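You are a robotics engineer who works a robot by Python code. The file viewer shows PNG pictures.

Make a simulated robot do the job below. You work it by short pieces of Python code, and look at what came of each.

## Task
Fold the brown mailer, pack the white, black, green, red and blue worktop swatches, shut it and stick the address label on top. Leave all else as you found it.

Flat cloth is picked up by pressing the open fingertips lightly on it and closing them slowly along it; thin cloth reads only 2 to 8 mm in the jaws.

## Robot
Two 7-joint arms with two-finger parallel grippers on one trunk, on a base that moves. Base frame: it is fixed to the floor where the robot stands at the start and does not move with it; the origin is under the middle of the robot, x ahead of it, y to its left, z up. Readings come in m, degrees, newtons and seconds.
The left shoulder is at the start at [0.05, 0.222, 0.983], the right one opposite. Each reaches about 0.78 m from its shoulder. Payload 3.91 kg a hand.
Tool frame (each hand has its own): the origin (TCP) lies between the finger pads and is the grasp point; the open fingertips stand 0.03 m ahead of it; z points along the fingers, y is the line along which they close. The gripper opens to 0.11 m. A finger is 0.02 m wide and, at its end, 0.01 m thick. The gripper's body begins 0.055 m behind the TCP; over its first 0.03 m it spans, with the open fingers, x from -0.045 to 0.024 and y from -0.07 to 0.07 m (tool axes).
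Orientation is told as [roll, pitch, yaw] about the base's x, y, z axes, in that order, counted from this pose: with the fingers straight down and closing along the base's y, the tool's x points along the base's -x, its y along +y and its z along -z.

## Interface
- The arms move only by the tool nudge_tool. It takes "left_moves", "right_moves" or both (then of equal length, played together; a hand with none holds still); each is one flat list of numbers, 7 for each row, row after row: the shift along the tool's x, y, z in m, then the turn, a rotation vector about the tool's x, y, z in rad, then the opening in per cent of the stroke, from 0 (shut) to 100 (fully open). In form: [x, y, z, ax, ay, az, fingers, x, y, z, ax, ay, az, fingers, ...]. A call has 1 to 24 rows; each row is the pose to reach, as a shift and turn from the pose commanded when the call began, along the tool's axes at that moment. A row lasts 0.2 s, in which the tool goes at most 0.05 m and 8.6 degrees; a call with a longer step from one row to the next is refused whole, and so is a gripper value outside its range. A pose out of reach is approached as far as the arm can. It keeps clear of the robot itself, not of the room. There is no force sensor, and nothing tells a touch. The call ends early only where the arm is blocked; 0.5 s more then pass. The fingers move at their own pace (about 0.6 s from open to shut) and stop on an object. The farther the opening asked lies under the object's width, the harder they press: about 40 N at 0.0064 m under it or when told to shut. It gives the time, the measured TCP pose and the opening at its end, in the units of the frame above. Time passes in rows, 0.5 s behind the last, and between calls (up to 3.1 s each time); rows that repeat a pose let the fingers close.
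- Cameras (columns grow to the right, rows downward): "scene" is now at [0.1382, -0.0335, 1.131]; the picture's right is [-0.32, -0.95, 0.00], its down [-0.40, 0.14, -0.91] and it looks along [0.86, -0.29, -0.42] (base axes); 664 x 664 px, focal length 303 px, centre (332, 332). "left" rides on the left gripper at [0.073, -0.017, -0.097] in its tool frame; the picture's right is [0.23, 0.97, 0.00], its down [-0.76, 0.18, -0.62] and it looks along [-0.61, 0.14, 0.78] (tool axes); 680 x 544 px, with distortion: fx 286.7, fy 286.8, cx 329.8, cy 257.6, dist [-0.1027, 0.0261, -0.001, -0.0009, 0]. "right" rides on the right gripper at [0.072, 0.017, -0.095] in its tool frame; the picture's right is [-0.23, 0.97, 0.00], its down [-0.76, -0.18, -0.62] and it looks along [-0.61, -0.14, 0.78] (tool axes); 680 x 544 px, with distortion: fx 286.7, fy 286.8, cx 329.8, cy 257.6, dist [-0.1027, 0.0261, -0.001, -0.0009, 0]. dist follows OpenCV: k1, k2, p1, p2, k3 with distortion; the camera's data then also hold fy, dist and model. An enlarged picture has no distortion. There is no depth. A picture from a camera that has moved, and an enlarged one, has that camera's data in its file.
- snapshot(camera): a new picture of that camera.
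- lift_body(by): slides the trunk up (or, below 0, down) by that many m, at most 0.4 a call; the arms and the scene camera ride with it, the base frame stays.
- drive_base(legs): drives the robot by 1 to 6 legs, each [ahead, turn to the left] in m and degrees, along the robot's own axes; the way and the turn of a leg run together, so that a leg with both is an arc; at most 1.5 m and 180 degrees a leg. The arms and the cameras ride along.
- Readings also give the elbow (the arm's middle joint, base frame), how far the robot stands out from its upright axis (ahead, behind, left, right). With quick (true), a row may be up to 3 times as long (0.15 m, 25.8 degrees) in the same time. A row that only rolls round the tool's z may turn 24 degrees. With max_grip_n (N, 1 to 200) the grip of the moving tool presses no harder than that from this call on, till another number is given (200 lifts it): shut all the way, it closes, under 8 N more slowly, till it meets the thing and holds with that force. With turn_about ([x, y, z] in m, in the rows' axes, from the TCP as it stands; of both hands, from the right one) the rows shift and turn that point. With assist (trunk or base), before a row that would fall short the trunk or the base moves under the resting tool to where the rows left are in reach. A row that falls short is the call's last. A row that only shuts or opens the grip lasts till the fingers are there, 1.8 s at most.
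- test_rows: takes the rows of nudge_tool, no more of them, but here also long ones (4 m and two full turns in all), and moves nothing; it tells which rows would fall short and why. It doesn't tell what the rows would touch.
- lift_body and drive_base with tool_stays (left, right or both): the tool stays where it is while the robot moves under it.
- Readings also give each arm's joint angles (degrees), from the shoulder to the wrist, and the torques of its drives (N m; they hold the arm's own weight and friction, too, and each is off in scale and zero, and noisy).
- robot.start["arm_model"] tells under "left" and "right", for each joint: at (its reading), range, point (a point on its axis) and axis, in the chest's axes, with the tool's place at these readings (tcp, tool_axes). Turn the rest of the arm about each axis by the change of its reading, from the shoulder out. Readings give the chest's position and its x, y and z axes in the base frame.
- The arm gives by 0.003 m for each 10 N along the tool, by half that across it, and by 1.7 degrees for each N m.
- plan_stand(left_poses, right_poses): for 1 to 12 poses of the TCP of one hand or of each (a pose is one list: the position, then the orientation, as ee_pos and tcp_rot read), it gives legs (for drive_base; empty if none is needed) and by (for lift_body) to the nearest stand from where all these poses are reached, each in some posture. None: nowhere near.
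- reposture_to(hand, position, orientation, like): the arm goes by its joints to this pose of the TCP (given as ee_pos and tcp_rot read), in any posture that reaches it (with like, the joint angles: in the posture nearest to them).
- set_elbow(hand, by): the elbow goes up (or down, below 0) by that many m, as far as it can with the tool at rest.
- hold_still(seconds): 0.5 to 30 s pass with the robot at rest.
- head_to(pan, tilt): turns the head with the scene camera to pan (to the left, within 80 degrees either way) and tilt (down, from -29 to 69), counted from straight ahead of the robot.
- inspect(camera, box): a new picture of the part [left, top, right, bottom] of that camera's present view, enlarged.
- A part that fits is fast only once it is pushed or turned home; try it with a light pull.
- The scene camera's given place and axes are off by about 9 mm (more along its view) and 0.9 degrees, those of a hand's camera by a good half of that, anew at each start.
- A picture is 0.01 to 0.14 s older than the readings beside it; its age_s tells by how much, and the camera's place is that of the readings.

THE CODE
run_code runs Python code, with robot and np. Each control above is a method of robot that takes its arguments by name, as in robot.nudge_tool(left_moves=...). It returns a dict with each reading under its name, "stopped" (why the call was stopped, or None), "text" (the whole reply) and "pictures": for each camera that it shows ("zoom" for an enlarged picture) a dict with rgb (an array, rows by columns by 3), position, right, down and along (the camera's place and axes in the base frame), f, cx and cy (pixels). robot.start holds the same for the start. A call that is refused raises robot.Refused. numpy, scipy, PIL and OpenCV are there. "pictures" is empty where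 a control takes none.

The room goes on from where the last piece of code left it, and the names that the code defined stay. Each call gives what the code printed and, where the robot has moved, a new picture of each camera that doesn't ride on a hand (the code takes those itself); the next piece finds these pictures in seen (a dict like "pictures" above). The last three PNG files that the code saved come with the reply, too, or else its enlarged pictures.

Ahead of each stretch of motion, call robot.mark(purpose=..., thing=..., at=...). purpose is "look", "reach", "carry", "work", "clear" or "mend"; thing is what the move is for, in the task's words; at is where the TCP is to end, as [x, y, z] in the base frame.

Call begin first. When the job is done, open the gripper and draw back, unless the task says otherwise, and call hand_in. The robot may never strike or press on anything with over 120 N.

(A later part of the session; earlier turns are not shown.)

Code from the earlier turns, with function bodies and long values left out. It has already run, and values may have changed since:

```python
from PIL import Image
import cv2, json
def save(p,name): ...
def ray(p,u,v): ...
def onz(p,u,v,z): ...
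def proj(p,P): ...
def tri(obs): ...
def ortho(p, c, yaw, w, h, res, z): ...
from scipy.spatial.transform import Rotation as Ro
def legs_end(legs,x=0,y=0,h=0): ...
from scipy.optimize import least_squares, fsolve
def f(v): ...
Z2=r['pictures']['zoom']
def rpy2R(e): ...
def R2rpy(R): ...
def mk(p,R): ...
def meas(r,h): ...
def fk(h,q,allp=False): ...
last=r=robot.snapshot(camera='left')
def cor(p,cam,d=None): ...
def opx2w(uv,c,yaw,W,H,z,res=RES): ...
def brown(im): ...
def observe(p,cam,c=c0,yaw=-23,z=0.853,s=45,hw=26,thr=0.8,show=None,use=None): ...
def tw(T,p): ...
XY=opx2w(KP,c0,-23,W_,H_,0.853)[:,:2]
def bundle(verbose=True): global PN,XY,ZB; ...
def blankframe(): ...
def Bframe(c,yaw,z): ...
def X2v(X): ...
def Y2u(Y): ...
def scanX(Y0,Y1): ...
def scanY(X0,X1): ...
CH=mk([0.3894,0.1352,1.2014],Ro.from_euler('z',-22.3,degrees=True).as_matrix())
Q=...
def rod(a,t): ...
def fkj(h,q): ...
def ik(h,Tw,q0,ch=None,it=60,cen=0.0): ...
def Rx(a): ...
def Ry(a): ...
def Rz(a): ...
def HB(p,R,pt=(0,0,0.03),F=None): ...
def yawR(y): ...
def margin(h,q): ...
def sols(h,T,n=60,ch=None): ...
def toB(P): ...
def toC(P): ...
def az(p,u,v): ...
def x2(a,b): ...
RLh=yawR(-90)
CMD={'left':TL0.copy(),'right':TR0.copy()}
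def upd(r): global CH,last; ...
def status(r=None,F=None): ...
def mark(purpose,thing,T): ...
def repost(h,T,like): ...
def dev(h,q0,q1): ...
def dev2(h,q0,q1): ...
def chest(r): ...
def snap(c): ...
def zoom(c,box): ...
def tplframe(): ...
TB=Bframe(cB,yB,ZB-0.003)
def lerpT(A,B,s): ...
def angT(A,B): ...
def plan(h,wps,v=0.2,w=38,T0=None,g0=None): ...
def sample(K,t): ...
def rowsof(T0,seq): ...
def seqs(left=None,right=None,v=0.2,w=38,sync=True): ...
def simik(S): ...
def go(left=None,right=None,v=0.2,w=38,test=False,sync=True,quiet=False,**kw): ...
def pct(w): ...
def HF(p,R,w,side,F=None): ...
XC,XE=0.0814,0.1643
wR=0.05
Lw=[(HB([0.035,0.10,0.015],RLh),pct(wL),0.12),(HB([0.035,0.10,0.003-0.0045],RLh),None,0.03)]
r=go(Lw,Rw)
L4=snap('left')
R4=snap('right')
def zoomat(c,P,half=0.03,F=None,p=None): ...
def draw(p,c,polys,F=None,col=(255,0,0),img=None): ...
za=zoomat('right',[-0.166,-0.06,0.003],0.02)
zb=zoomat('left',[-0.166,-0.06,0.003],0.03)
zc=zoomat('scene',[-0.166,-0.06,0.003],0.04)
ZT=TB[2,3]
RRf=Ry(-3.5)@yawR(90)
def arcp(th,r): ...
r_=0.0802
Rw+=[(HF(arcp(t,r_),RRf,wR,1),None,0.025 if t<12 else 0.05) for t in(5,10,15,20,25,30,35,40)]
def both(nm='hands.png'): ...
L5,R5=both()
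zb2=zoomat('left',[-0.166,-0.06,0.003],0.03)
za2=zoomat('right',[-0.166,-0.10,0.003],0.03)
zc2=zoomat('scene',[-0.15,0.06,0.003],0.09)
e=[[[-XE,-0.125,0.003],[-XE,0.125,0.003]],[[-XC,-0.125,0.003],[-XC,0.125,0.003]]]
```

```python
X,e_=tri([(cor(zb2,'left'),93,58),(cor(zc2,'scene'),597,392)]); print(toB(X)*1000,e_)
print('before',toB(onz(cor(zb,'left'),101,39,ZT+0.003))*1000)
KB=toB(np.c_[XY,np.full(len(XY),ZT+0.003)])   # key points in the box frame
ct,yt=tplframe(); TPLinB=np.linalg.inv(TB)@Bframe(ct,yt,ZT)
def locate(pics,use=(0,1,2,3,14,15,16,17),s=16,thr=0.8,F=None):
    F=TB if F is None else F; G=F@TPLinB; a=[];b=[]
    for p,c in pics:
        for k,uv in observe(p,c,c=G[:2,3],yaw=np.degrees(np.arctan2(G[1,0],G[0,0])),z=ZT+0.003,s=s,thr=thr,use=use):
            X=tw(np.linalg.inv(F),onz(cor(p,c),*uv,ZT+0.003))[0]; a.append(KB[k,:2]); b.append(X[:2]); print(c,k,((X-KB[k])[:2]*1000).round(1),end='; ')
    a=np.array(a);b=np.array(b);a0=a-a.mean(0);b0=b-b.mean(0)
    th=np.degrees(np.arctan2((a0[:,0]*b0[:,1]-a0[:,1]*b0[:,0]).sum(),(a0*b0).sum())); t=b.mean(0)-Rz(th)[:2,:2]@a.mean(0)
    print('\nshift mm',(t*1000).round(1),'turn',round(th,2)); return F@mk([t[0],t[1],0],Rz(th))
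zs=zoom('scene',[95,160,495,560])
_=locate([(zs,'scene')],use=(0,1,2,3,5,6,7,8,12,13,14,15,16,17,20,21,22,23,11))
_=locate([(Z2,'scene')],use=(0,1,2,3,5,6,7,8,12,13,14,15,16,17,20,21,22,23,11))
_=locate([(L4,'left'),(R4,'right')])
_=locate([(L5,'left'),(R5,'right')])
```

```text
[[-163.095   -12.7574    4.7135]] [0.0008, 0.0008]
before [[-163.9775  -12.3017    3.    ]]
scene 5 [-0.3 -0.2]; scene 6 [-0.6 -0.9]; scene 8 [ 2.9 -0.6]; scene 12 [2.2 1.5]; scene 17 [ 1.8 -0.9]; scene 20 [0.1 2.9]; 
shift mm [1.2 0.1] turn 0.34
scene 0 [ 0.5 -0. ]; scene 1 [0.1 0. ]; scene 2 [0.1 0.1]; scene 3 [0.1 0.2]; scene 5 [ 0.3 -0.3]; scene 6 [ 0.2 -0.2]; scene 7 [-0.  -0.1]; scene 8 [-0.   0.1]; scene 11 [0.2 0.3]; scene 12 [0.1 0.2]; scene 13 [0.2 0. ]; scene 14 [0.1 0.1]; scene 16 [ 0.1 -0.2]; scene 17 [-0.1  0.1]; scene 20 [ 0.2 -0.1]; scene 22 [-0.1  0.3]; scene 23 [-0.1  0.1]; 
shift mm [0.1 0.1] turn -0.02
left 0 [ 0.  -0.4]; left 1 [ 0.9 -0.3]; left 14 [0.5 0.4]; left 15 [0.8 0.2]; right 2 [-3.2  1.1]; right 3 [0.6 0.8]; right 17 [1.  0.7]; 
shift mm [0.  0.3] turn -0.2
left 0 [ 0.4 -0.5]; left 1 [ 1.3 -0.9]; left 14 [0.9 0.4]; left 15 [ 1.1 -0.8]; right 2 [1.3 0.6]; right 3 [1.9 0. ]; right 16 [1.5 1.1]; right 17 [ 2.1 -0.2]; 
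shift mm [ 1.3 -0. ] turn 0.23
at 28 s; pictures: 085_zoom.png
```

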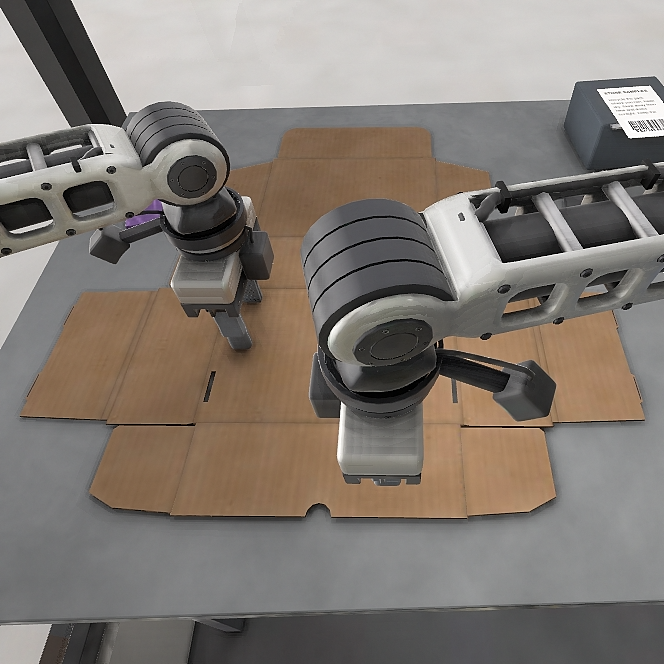

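```python
TB=TB@mk([0.0012,0.0001,0],Rz(0.33))
def latforce(h):
    E,J,P=fkj(h,Q[h]); tau=np.array(last[h+'_joint torques']); tip=tw(E,[0,0,.03])[0]
    A=np.array([np.cross(J[3:,i],tip-P[i]) for i in(4,5)]); F=np.linalg.lstsq(A,tau[4:6],rcond=None)[0]
    return (TB[:3,:3].T@CH[:3,:3]@F).round(1)   # force the hand exerts, box axes (without the hand's weight)
def RF(l): return Ry(-l)@yawR(90)
Lh=CMD['left'].copy(); Lh[2,3]-=0.003
Rw=[(HF([-0.172,-0.06,0.02],RF(3),wR,1),None,0.12),(HF([-0.169,-0.06,0.0002],RF(3),wR,1),None,0.05),(HF([-XE+0.004,-0.06,0.0002],RF(3),wR,1),None,0.02)]
mark('mend','brown mailer (front wall)',Rw[-1][0])
go([(Lh,None,0.01)],Rw,sync=False); print(latforce('right'),latforce('left'))
za=zoomat('right',[-0.166,-0.06,0.003],0.02); zb=zoomat('left',[-0.166,-0.06,0.003],0.03)
r_=0.0785
Rw=[(HF(np.array(arcp(t,r_))-[0,0,0.001],RF(l),wR,1),None,0.05) for t,l in((4,6),(8,11),(12,16))]
mark('work','brown mailer (front wall)',Rw[-1][0])
go(right=Rw); print(latforce('right'),latforce('left'))
za2=zoomat('right',[-0.164,-0.06,0.018],0.02); zb2=zoomat('left',[-0.164,-0.06,0.018],0.03)
Image.fromarray(np.vstack([np.hstack([za['rgb'],zb['rgb']]),np.hstack([za2['rgb'],zb2['rgb']])])).save('a.png')
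```

```text
t 29.4 stopped None chest z 1.2033
  left tip [0.0351 0.0987 0.003 ] err mm [ 0.7 -1.   7.8] deg [-0.1 -0.1  0.2] w 0.0501 q [ 66  40 -83  97  71 -84 -34] elbow [-0.14  0.32  0.26]
  right tip [-0.1394 -0.06    0.0015] err mm [-4. -0. -0.] deg [0.1 0.5 0. ] w 0.0504 q [ 67  13 -98 117  62 -89  16] elbow [-0.08 -0.34  0.24]
[6.4 0.1 0.3] [ 0.  -0.3  0. ]
t 30.5 stopped None chest z 1.2033
  left tip [0.0353 0.0986 0.003 ] err mm [ 0.9 -1.1  7.8] deg [-0.1 -0.1  0.2] w 0.0501 q [ 66  40 -83  97  71 -84 -34] elbow [-0.14  0.32  0.26]
  right tip [-0.1322 -0.061   0.0247] err mm [ 2. -1.  1.] deg [ 0.1 -0.1 -0.1] w 0.0505 q [  70   10 -102  124   51  -97   27] elbow [-0.08 -0.32  0.25]
[ 0.5 -1.3  0.1] [ 0.9 -0.5  0. ]
at 30 s; pictures: scene, a.png
```

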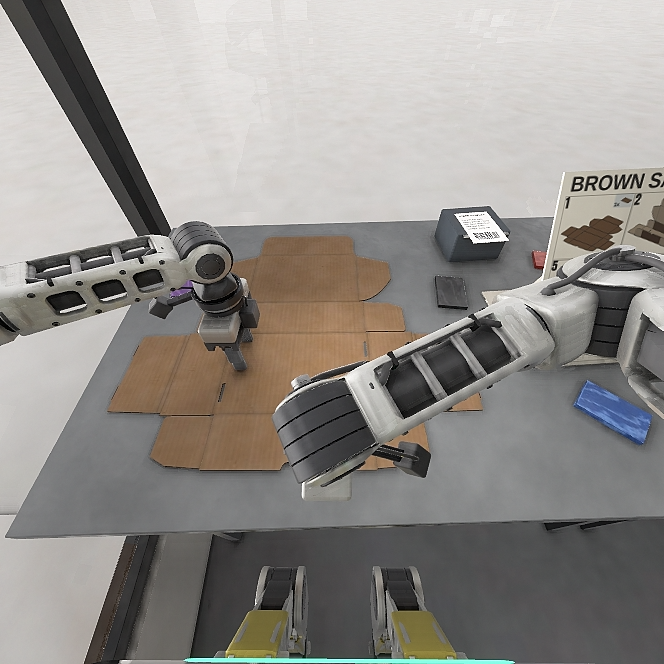

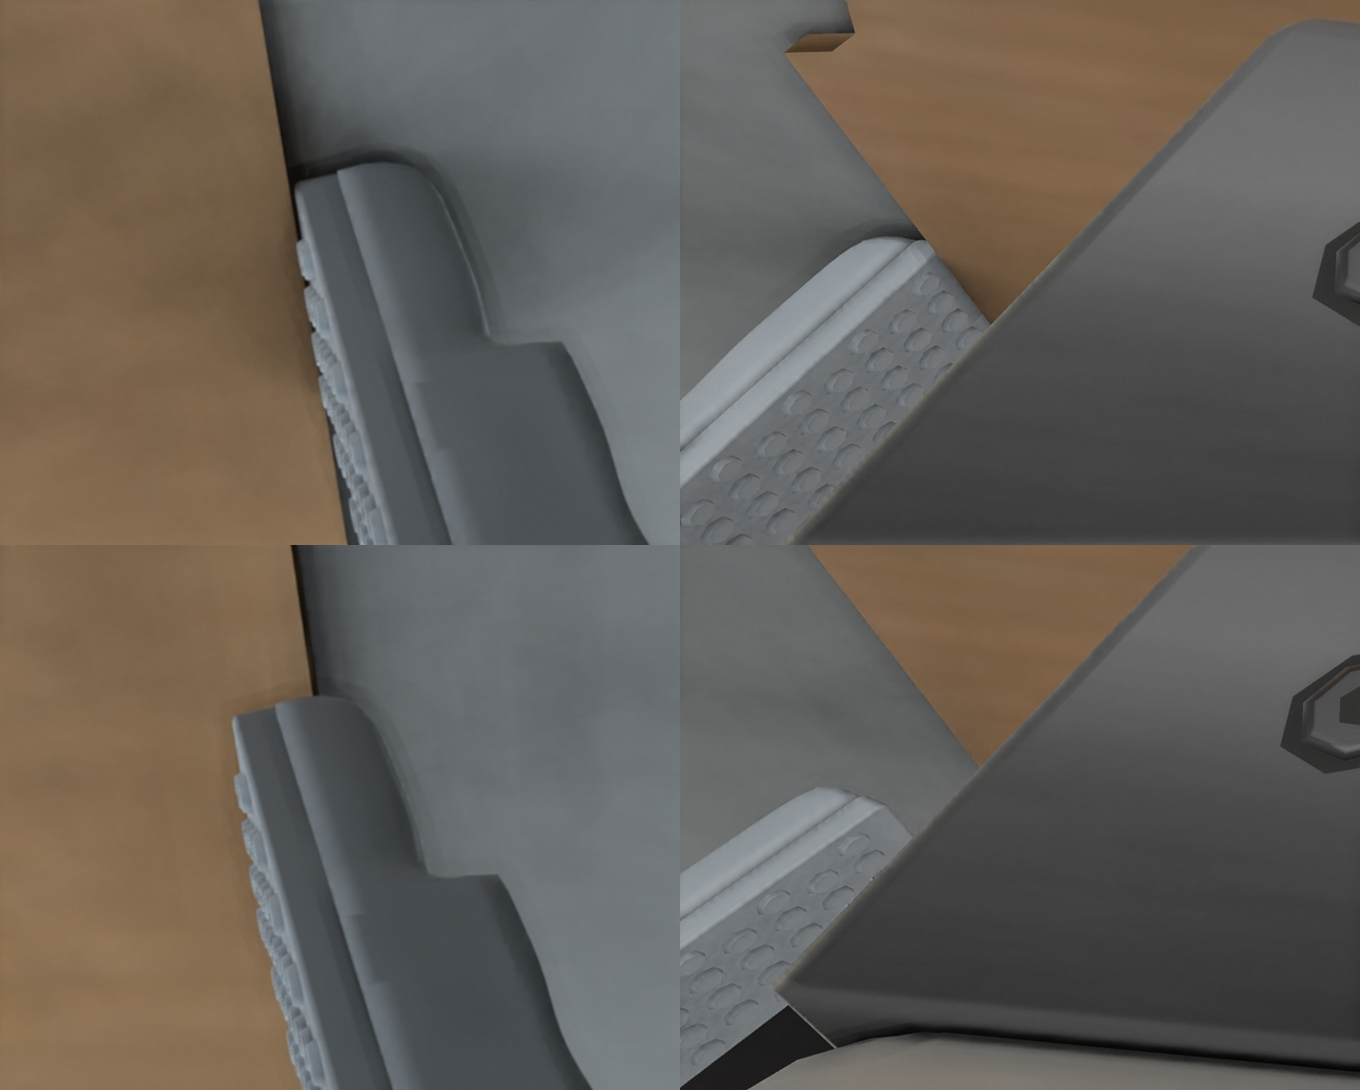

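```python
L6,R6=both()
zs=zoom('scene',[95,160,495,560])
T1=locate([(zs,'scene')],use=(0,1,2,3,5,6,7,8,12,13,14,15,16,17,20,21,22,23,11),s=24)
T2=locate([(L6,'left'),(R6,'right')],s=20)
zb2=zoomat('left',[-0.16,0.0,0.003],0.03);  zc2=zoomat('scene',[-0.15,0.08,0.003],0.09)
Image.fromarray(draw(zb2,'left',e,F=T2)).save('a.png'); Image.fromarray(draw(zc2,'scene',e,F=T2)).save('b.png')
print(last['left_joint torques'],last['right_joint torques'])
```

```text
scene 1 [ 0.9 -1. ]; scene 2 [ 3.2 -0. ]; scene 5 [-1.2 -0.3]; scene 6 [-1.2 -1.7]; scene 8 [ 4.8 -1.2]; scene 11 [3.8 1.1]; scene 12 [3.3 2.4]; scene 13 [3.4 2.1]; scene 16 [2.9 0.1]; scene 20 [-0.1  2.9]; scene 22 [4.  0.6]; 
shift mm [ 1.8 -0.3] turn 0.57
left 0 [ 1.2 -1.2]; left 1 [ 1.2 -2. ]; left 14 [ 2.1 -0.4]; right 2 [5.4 0.7]; right 3 [ 5.1 -0.3]; right 16 [6.3 1.6]; right 17 [ 5.  -0.8]; 
shift mm [ 3.5 -0.5] turn 0.85
[6.19, 1.44, 1.13, 0.57, -0.11, 0.21, -0.08] [8.93, -1.13, 4.77, 2.05, 0.02, -0.3, 0.06]
at 30 s; pictures: hands.png, a.png, b.png
```

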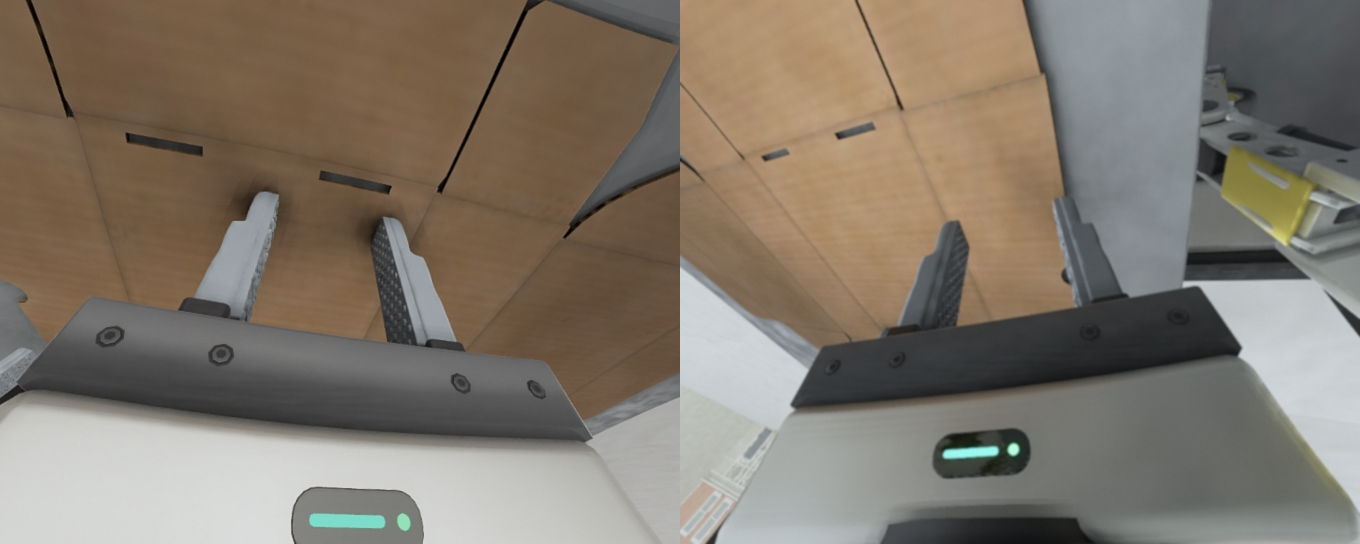

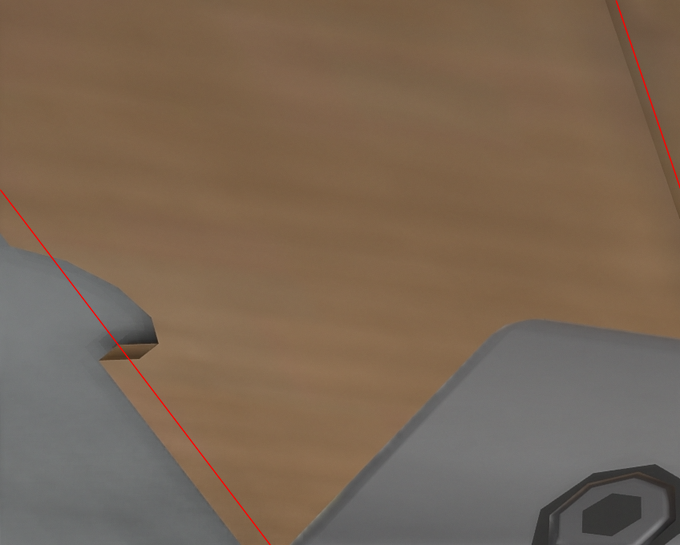

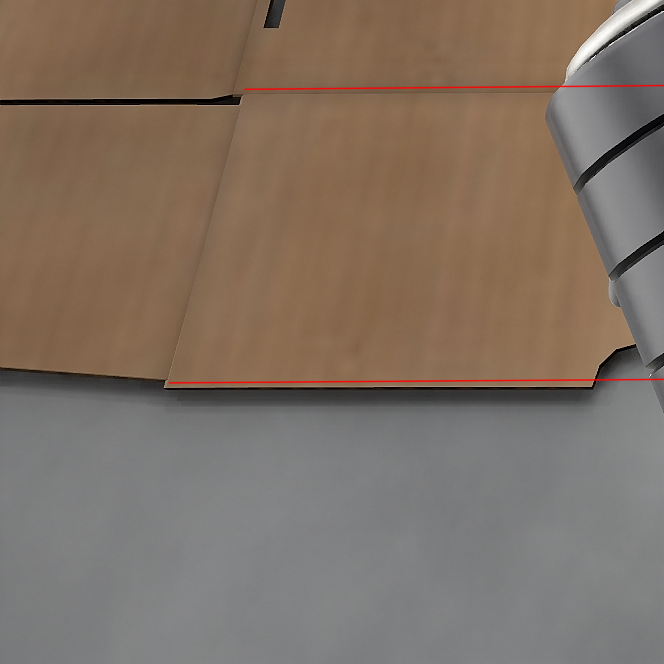

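```python
TB=T1
X,e_=tri([(cor(zb2,'left'),100,361),(cor(zc2,'scene'),592,387)]); print('rough lift',toB(X)*1000)
Yp=-0.028
def arcp(th,r,Y=Yp): 
    t=np.radians(th); return np.array([-XC-r*np.cos(t),Y,0.0005+r*np.sin(t)])
Lw=[(HB([0.04,0.09,0.018],RLh),None,0.08),(HB([0.075,0.025,0.018],RLh),100,0.12),(HB([0.08,0.02,0.003],RLh),None,0.06),(HB([0.08,0.02,-0.009],RLh),None,0.03)]
Rw=[(HF([-0.174,-0.045,0.018],RF(8),wR,1),None,0.06),(HF([-0.170,Yp,0.008],RF(3),wR,1),None,0.06),(HF([-0.169,Yp,0.0002],RF(3),wR,1),None,0.03)]
mark('mend','brown mailer (front wall)',Rw[-1][0])
go(Lw,Rw); print(last['left_joint torques'],latforce('right'))
r_=XE-XC-0.007
mark('work','brown mailer (front wall)',HF(arcp(40,r_),RF(3),wR,1))
ims=[]
for wps,th in (([(HF(arcp(0,r_),RF(3),wR,1),None,0.02),(HF(arcp(0,r_),RF(3),wR,1),None,0.02,0.2),(HF(arcp(5,r_),RF(3),wR,1),None,0.02)],5),
               ([(HF(arcp(t,r_),RF(3),wR,1),None,0.03) for t in(10,15)],15)):
    go(right=wps); F=latforce('right'); print(th,F,latforce('left'))
    ims.append(np.hstack([zoomat('right',arcp(th,0.083),0.025)['rgb'],zoomat('left',arcp(th,0.083),0.04)['rgb']]))
    if F[0]<2.5: break
Image.fromarray(np.vstack(ims)).save('a.png')
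```

```text
rough lift [[-160.326     2.7061   10.9241]]
t 33.2 stopped None chest z 1.2045
  left tip [0.0793 0.0209 0.0024] err mm [-0.7  0.9 11.4] deg [ 0.3  0.1 -0.1] w 0.11 q [ 69  22 -83  79  71 -85 -34] elbow [-0.09  0.25  0.26]
  right tip [-0.1445 -0.0289  0.003 ] err mm [-0.5 -0.9  1.5] deg [-0.1 -0.3  0.1] w 0.0505 q [ 66   7 -98 112  61 -91  17] elbow [-0.09 -0.31  0.24]
[5.32, -1.81, 0.62, -0.59, -0.61, 2.25, 0.04] [ 0.2 -1.3  0. ]
t 34.7 stopped None chest z 1.2038
  left tip [0.0802 0.0195 0.0032] err mm [ 0.2 -0.5 12.2] deg [ 0.2 -0.  -0.2] w 0.11 q [ 69  22 -83  78  71 -85 -34] elbow [-0.1   0.24  0.26]
  right tip [-0.1355 -0.0295  0.0068] err mm [-3.4 -1.5 -1.6] deg [-0.1  0.6  0.1] w 0.0512 q [ 68   7 -97 111  64 -90  15] elbow [-0.09 -0.31  0.24]
5 [6.9 0.1 0.3] [ 2.7 -4.2 -0. ]
t 35.7 stopped None chest z 1.2039
  left tip [0.0803 0.0195 0.0032] err mm [ 0.3 -0.5 12.2] deg [ 0.2  0.1 -0.1] w 0.11 q [ 69  22 -83  78  71 -85 -34] elbow [-0.1   0.24  0.26]
  right tip [-0.1345 -0.0288  0.0188] err mm [-4.8 -0.8 -2.7] deg [-0.1  0.7  0.2] w 0.0515 q [ 69   7 -95 112  66 -91  15] elbow [-0.08 -0.31  0.24]
15 [9.  1.5 0.4] [ 2.8 -4.2 -0. ]
at 36 s; pictures: scene, a.png
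```

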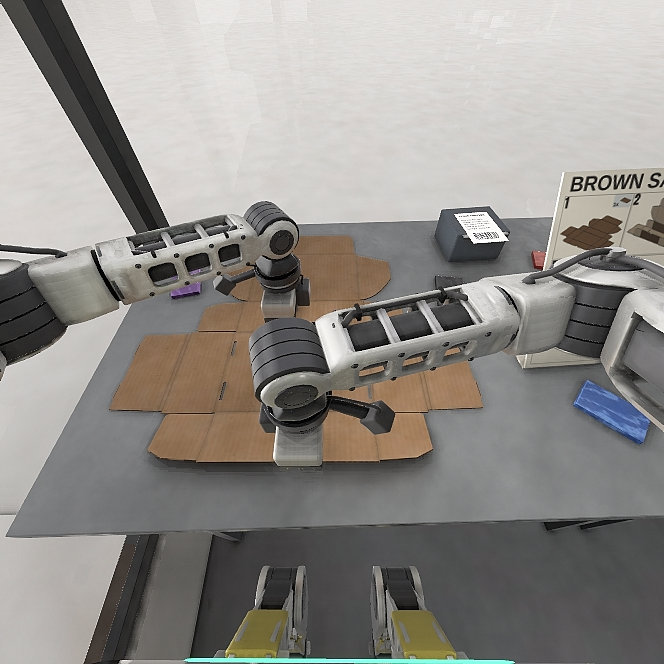

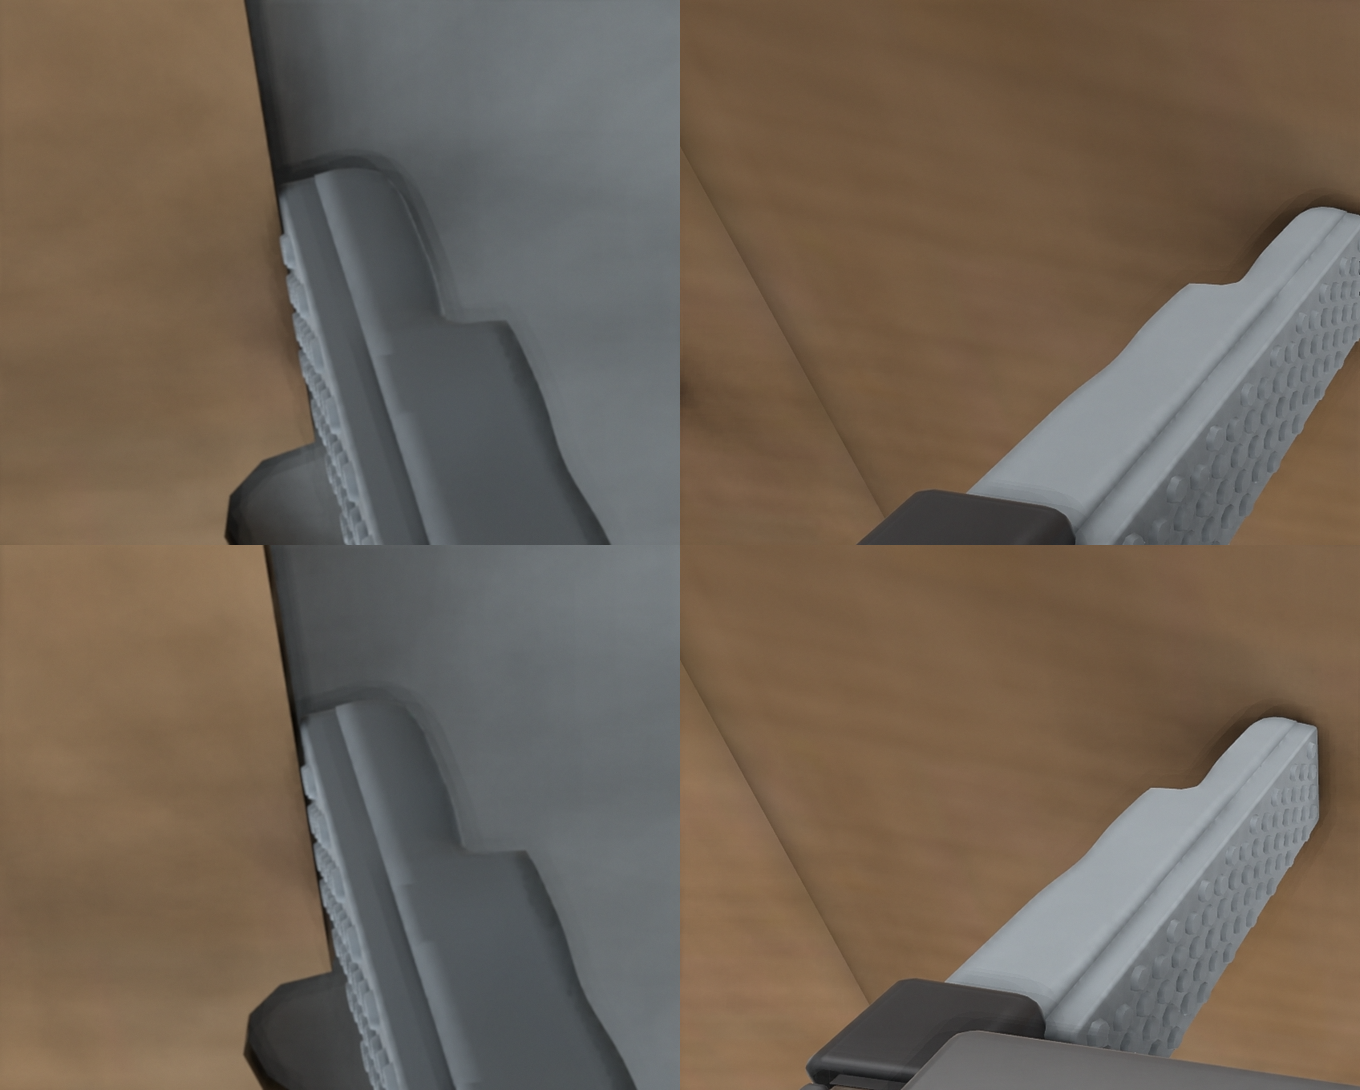

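```python
wps=[(HF(arcp(t,r_),RF(l),wR,1),None,0.04) for t,l in((22,4),(30,6),(38,8),(46,10),(52,10))]
wps+=[(HF([-0.118,Yp,0.052],RF(10),wR,1),None,0.03)]
mark('work','brown mailer (front wall)',wps[-1][0])
go(right=wps); print(latforce('right'),last['right_joint torques'])
a,b=both()
```

```text
t 38.3 stopped None chest z 1.2039
  left tip [0.0806 0.0194 0.0032] err mm [ 0.6 -0.6 12.2] deg [ 0.2  0.1 -0.1] w 0.1099 q [ 69  22 -83  78  71 -85 -34] elbow [-0.1   0.24  0.26]
  right tip [-0.0921 -0.0286  0.0561] err mm [ 1.2 -0.6 -0.2] deg [ 0.1 -0.1 -0.1] w 0.0502 q [ 74   8 -93 112  64 -94  15] elbow [-0.07 -0.31  0.27]
[ 0.1 -0.7  0. ] [10.03, -0.3, 5.22, 1.34, 0.01, -0.15, 0.08]
at 38 s; pictures: scene, hands.png
```

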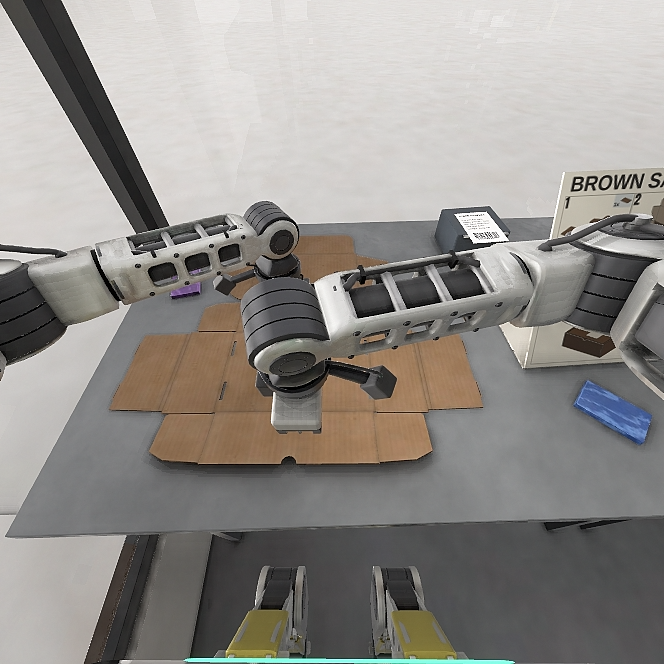

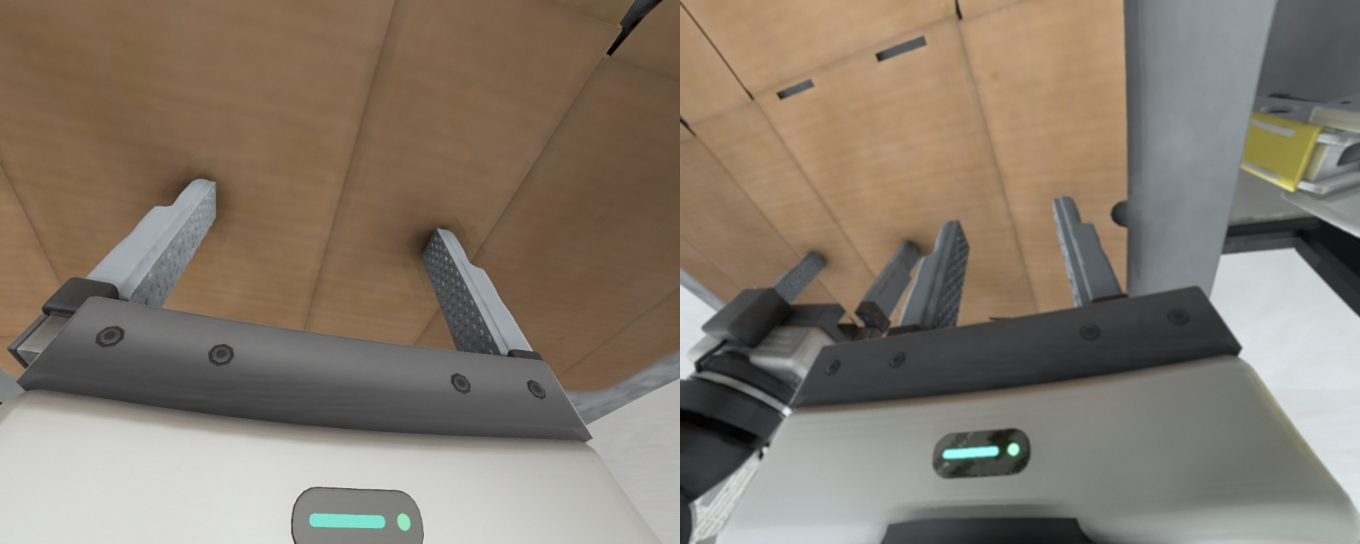

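```python
TH=0.003; HZ=0.0015
YC=0.128; YE=0.1248; XL=0.1648; XT=0.3237; XTE=0.400; YL=0.117; YF=0.1905; YS1=0.211; YS2=0.2176; YI=0.299; YEE=0.2024
def hinge(p,axis,a):
    R=Ro.from_rotvec(np.array(axis,float)*np.radians(a)).as_matrix(); p=np.array(p,float); return mk(p-R@p,R)
ANG=dict(front=0,back=0,lid=0,tuck=0,eFL=0,eFR=0,eBL=0,eBR=0,fL=0,fR=0,oL=0,oR=0,sL=0,sR=0,iL=0,iR=0)
def panels(A):
    P={}
    P['base']=(np.eye(4),[(-XC,-YC),(XC,-YC),(XC,YC),(-XC,YC)])
    Tf=hinge([-XC,0,HZ],[0,1,0],A['front']); Tb=hinge([XC,0,HZ],[0,-1,0],A['back']); Tl=Tb@hinge([XL,0,HZ],[0,-1,0],A['lid'])
    P['front']=(Tf,[(-XC,-YE),(-XE,-YE),(-XE,-0.011),(-XE+0.008,-0.007),(-XE+0.0105,0),(-XE+0.008,0.007),(-XE,0.011),(-XE,YE),(-XC,YE)])
    P['back']=(Tb,[(XC,-YE),(XL,-YE),(XL,YE),(XC,YE)])
    P['lid']=(Tl,[(XL,-YL),(XT,-YL),(XT,YL),(XL,YL)])
    P['tuck']=(Tl@hinge([XT,0,HZ],[0,-1,0],A['tuck']),[(XT,-0.112),(XTE-0.012,-0.112),(XTE-0.003,-0.108),(XTE,-0.10),(XTE,0.10),(XTE-0.003,0.108),(XTE-0.012,0.112),(XT,0.112)])
    for s,n in((1,'L'),(-1,'R')):
        ear=[(0.0845,YE),(0.0845,YEE-0.003),(0.0875,YEE),(0.1475,YEE),(0.159,0.177),(0.1625,YE)]
        P['eF'+n]=(Tf@hinge([0,s*YE,HZ],[s,0,0],A['eF'+n]),[(-x,s*y) for x,y in ear])
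        P['eB'+n]=(Tb@hinge([0,s*YE,HZ],[s,0,0],A['eB'+n]),[(x,s*y) for x,y in ear])
        P['f'+n]=(Tl@hinge([0,s*YL,HZ],[s,0,0],A['f'+n]),[(x,s*y) for x,y in[(0.1675,YL),(0.170,0.130),(0.178,0.145),(0.199,0.167),(0.235,YF),(0.292,YF),(0.317,YL)]])
        To=hinge([0,s*YC,HZ],[s,0,0],A['o'+n]); Ts=To@hinge([0,s*YS1,HZ],[s,0,0],A['s'+n]); Ti=Ts@hinge([0,s*YS2,HZ],[s,0,0],A['i'+n])
        P['o'+n]=(To,[(-0.0828,s*YC),(-0.0828,s*YS1),(0.0828,s*YS1),(0.0828,s*YC)])
        P['s'+n]=(Ts,[(-0.0785,s*YS1),(-0.0785,s*YS2),(0.0785,s*YS2),(0.0785,s*YS1)])
        P['i'+n]=(Ti,[(-0.0785,s*YS2),(-0.0757,s*YI),(0.0757,s*YI),(0.0785,s*YS2)])
    return P
def outline(A,names=None,z=TH):
    return [tw(T,[(x,y,z) for x,y in pl+[pl[0]]]) for k,(T,pl) in panels(A).items() if names is None or k in names]
def pt(A,name,x,y,z=TH): return tw(panels(A)[name][0],[x,y,z])[0]
def fitang(name,keys,obs,A=None,F=None):
    "obs: (picture,cam,panel,(x,y,z),pixel)"
    A=dict(ANG if A is None else A); F=TB if F is None else F
    def res(v):
        for k,a in zip(keys,v): A[k]=a
        return np.concatenate([proj(cor(p,c),tw(F,pt(A,n,*X)))[0]-uv for p,c,n,X,uv in obs])
    s=least_squares(res,[A[k]+1e-3 for k in keys]); print(dict(zip(keys,s.x.round(1))),s.fun.round(1)); return dict(zip(keys,s.x))
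def big(p,k=2):
    q=dict(p); q['rgb']=cv2.resize(p['rgb'],None,fx=k,fy=k,interpolation=cv2.INTER_CUBIC); q['f']=p['f']*k; q['cx']=(p['cx']+.5)*k-.5; q['cy']=(p['cy']+.5)*k-.5
    if 'fy' in p: q['fy']=p['fy']*k
    return q
zs=zoom('scene',[95,160,495,560])
T1=locate([(zs,'scene')],use=(0,1,2,3,5,6,7,8,12,13,14,16,20,22,11),s=24)
z1=zoom('scene',[135,380,295,500]);z2=zoom('scene',[295,380,455,500])
A=dict(ANG,front=10)
Image.fromarray(np.hstack([draw(z,'scene',outline(A),F=T1) for z in(z1,z2)])).save('a.png')
Image.fromarray(draw(big(b),'right',outline(A),F=T1)).save('b.png')
```

```text
scene 0 [ 2.9 -1.5]; scene 1 [ 2.9 -1.6]; scene 5 [ 2.3 -1.7]; scene 6 [ 2.3 -1.9]; scene 7 [-1.1 -2.3]; scene 8 [ 3.9 -1.9]; scene 12 [7.7 0.2]; scene 20 [ 2.5 -1.5]; 
shift mm [ 3.  -1.6] turn 0.1
at 38 s; pictures: a.png, b.png
```

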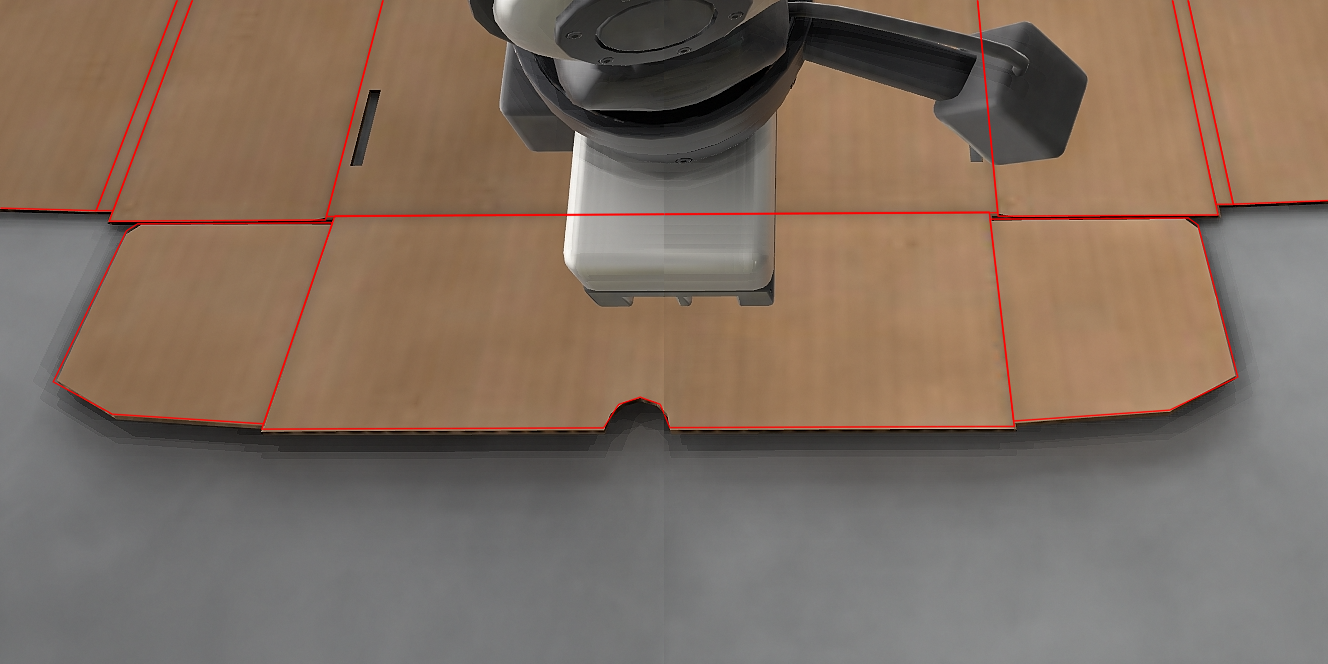

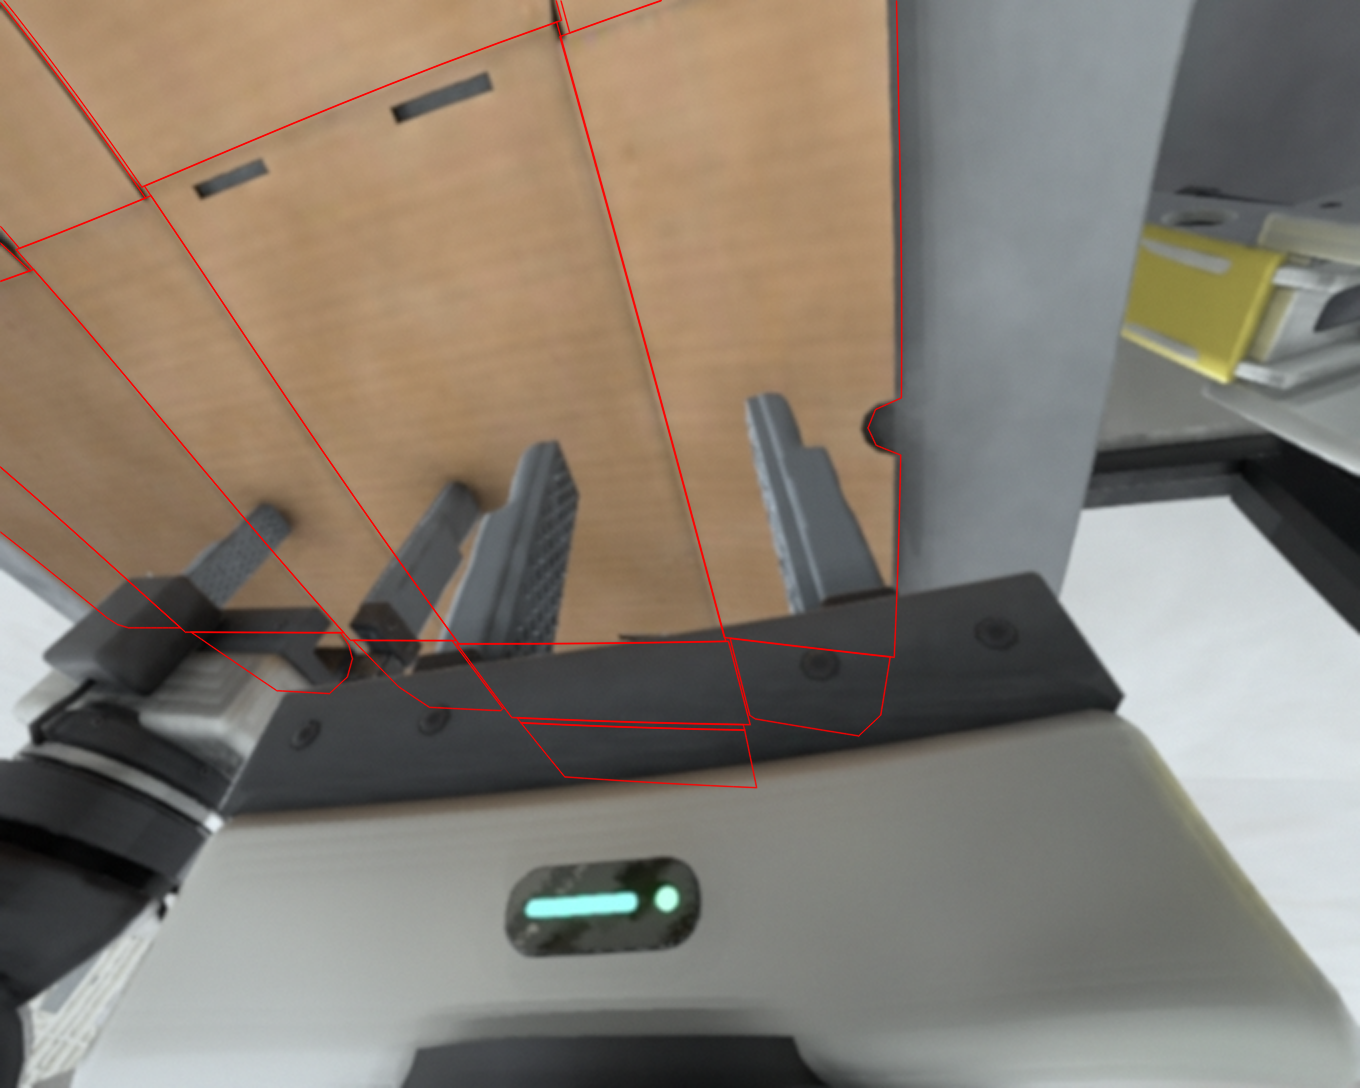

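```python
TB=T1; ANG['front']=10
Yp=-0.10
def corner(th,L=0.083): t=np.radians(th); return np.array([-XC-L*np.cos(t)-0.0015*np.sin(t),Yp,HZ+L*np.sin(t)-0.0015*np.cos(t)])
def onpad(th,d,l): return corner(th)+d*np.array([np.sin(np.radians(l)),0,-np.cos(np.radians(l))])
wps=[(HF([-0.165,-0.07,0.045],RF(18),wR,1),None,0.12),(HF([-0.176,Yp+0.005,0.022],RF(24),wR,1),None,0.12),(HF([-0.171,Yp,0.0065],RF(25),wR,1),None,0.06),(HF(onpad(10,0.009,25),RF(25),wR,1),None,0.04)]
wps+=[(HF(onpad(t,d,l),RF(l),wR,1),None,0.06) for t,d,l in((20,0.010,25),(30,0.011,25),(42,0.015,22),(55,0.021,18),(68,0.026,13))]
wps+=[(HF(corner(t,0.056),RF(l),wR,1),None,0.06) for t,l in((82,8),(96,4),(110,2))]
go(right=wps,test=True)
mark('work','brown mailer (front wall)',wps[-1][0])
go(right=wps); print(latforce('right'))
b1=snap('right')
go(right=[(HF([-0.122,Yp,0.056],RF(2),wR,1),None,0.08)])
b2=snap('right'); zs=zoom('scene',[95,260,495,560])
Image.fromarray(np.hstack([draw(b1,'right',outline(dict(ANG,front=110),['front','eFR','base'])),draw(b2,'right',outline(dict(ANG,front=90),['front','eFR','base']))])).save('a.png')
Image.fromarray(draw(zs,'scene',outline(dict(ANG,front=90)))).save('b.png')
```

```text
rows 19
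 ik right worst 0.0001 margin 9 [ 79.  22. -93. 108.  76. -86.  -4.]
every row is in reach
t 42.5 stopped None chest z 1.2014
  left tip [0.0788 0.0218 0.0024] err mm [ 1.8  0.3 11.4] deg [0.  0.  0.2] w 0.1093 q [ 69  22 -83  78  71 -85 -34] elbow [-0.09  0.25  0.25]
  right tip [-0.0418 -0.0997  0.0564] err mm [-3.1  0.3  0.9] deg [0.2 0.2 0.3] w 0.0507 q [ 79  22 -93 108  77 -86  -4] elbow [-0.09 -0.39  0.3 ]
[ 2.9 -1.   0.1]
t 43.8 stopped None chest z 1.2015
  left tip [0.0789 0.0217 0.0024] err mm [ 1.8  0.2 11.4] deg [0.  0.  0.2] w 0.1093 q [ 69  22 -83  78  71 -85 -34] elbow [-0.09  0.25  0.25]
  right tip [-0.096  -0.1004  0.0558] err mm [ 1.1 -0.4 -1.1] deg [ 0.1 -0.3  0.1] w 0.0505 q [ 78  23 -94 120  74 -88   7] elbow [-0.08 -0.39  0.29]
at 44 s; pictures: scene, a.png, b.png
```

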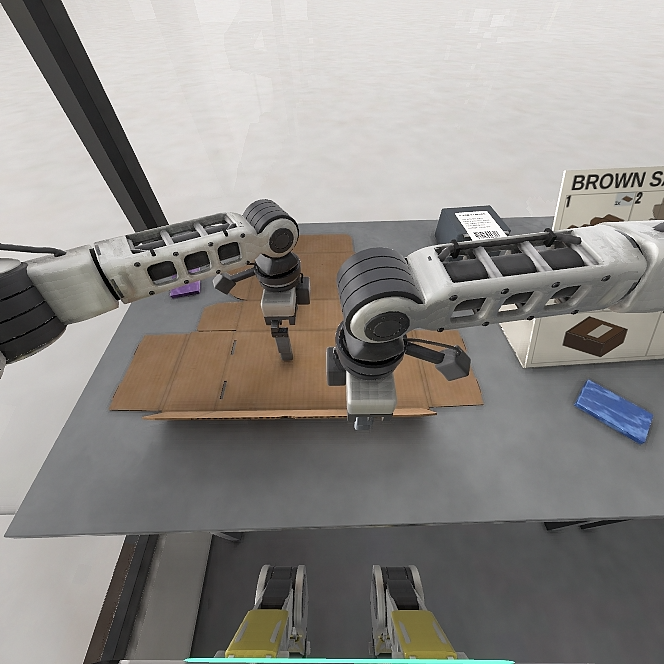

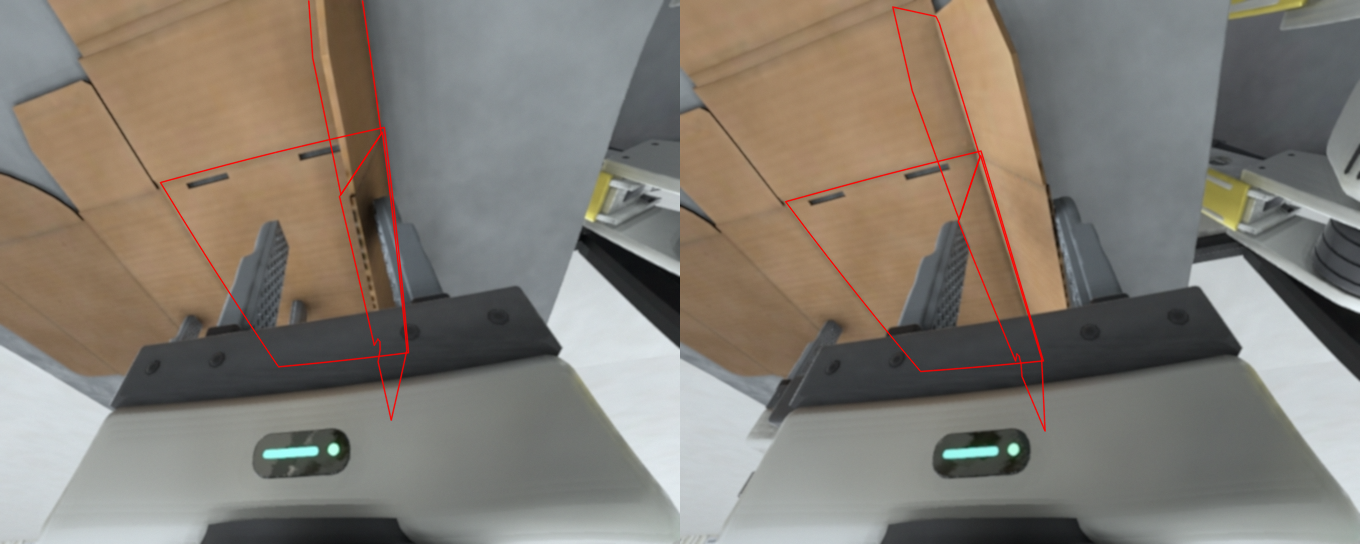

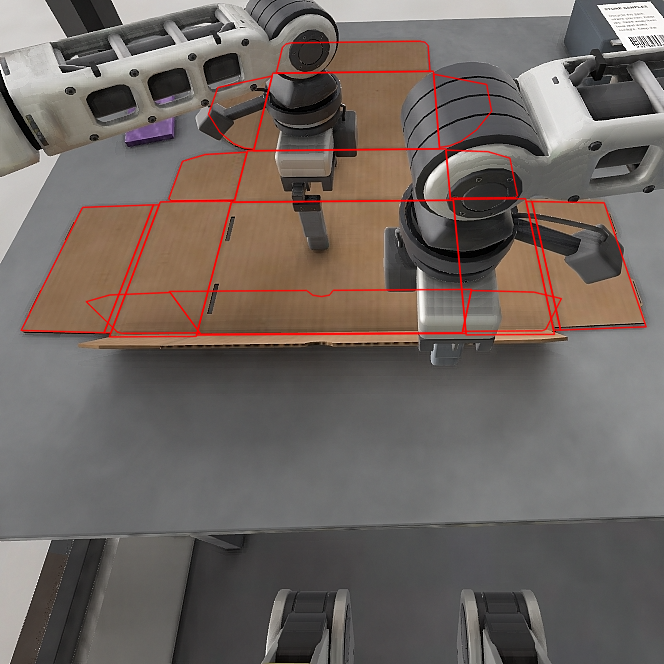

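```python
print(latforce('right'),last['right_joint torques'])
z1=zoom('right',[300,150,450,320]); z2=zoom('scene',[135,370,295,470])
ims=[draw(z1,'right',outline(dict(ANG,front=60),['front','eFR','base'],z=0))]
Image.fromarray(ims[0]).save('a.png'); Image.fromarray(draw(z2,'scene',outline(dict(ANG,front=60),['front','eFL','base'],z=0.003))).save('b.png')
```

```text
[ 0.1 -0.2  0. ] [9.97, 0.97, 4.93, 0.81, -0.01, -0.04, 0.06]
at 44 s; pictures: a.png, b.png
```

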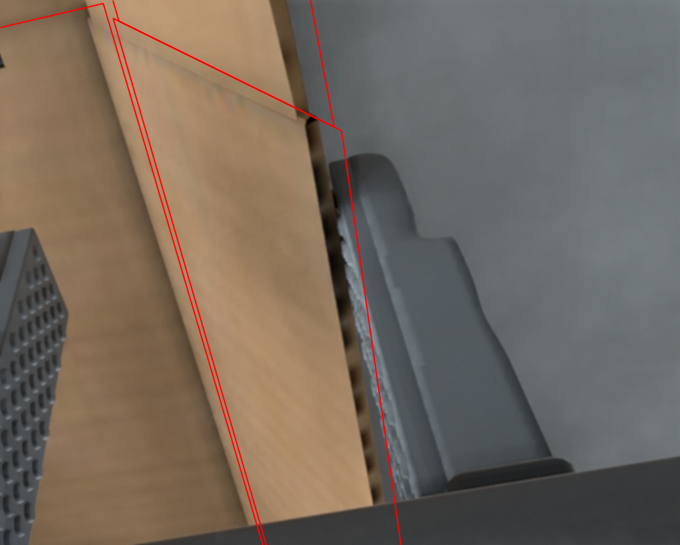

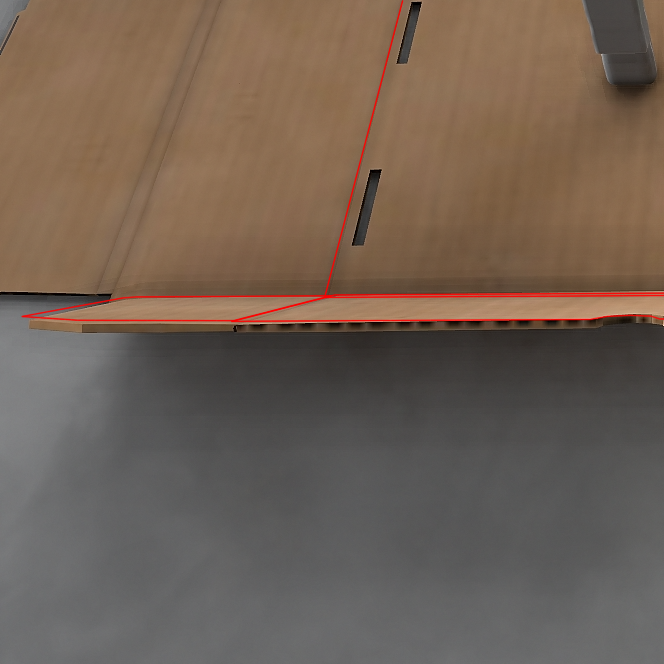

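```python
wps=[(HF(corner(t,rho),RF(2),wR,1),None,0.09) for t,rho in((75,0.06),(95,0.062),(112,0.065),(128,0.067),(145,0.068))]
mark('work','brown mailer (front wall)',wps[-1][0])
go(right=wps); print(latforce('right'))
b1=snap('right')
back=[(HF(corner(t,rho),RF(2),wR,1),None,0.10) for t,rho in((125,0.068),(100,0.066),(72,0.066))]
go(right=back); print(latforce('right'))
b2=snap('right'); zs=zoom('scene',[95,260,495,560])
Image.fromarray(np.hstack([draw(b1,'right',outline(dict(ANG,front=140),['front','eFR','base'])),draw(b2,'right',outline(dict(ANG,front=90),['front','eFR','base']))])).save('a.png')
Image.fromarray(draw(zs,'scene',outline(dict(ANG,front=90)))).save('b.png')
```

```text
t 45.4 stopped None chest z 1.2008
  left tip [0.0789 0.0217 0.0024] err mm [ 1.9  0.2 11.4] deg [ 0.  -0.1  0.2] w 0.1093 q [ 69  22 -83  78  71 -85 -34] elbow [-0.09  0.25  0.25]
  right tip [-0.006  -0.0991  0.0436] err mm [-4.4  0.9  1. ] deg [0.1 0.5 0.4] w 0.0511 q [ 78  21 -92  99  76 -85 -12] elbow [-0.08 -0.38  0.29]
[8.6 1.3 0.2]
t 47.1 stopped None chest z 1.2025
  left tip [0.0789 0.0217 0.0024] err mm [ 1.8  0.2 11.4] deg [0.  0.  0.2] w 0.1093 q [ 69  22 -83  78  71 -85 -34] elbow [-0.1   0.25  0.25]
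  right tip [-0.0803 -0.1007  0.0657] err mm [-2.1 -0.7  1. ] deg [ 0.2 -0.4  0. ] w 0.0502 q [ 78  23 -93 117  75 -88   4] elbow [-0.09 -0.39  0.3 ]
[-0.8 -0.6 -0. ]
at 47 s; pictures: scene, a.png, b.png
```

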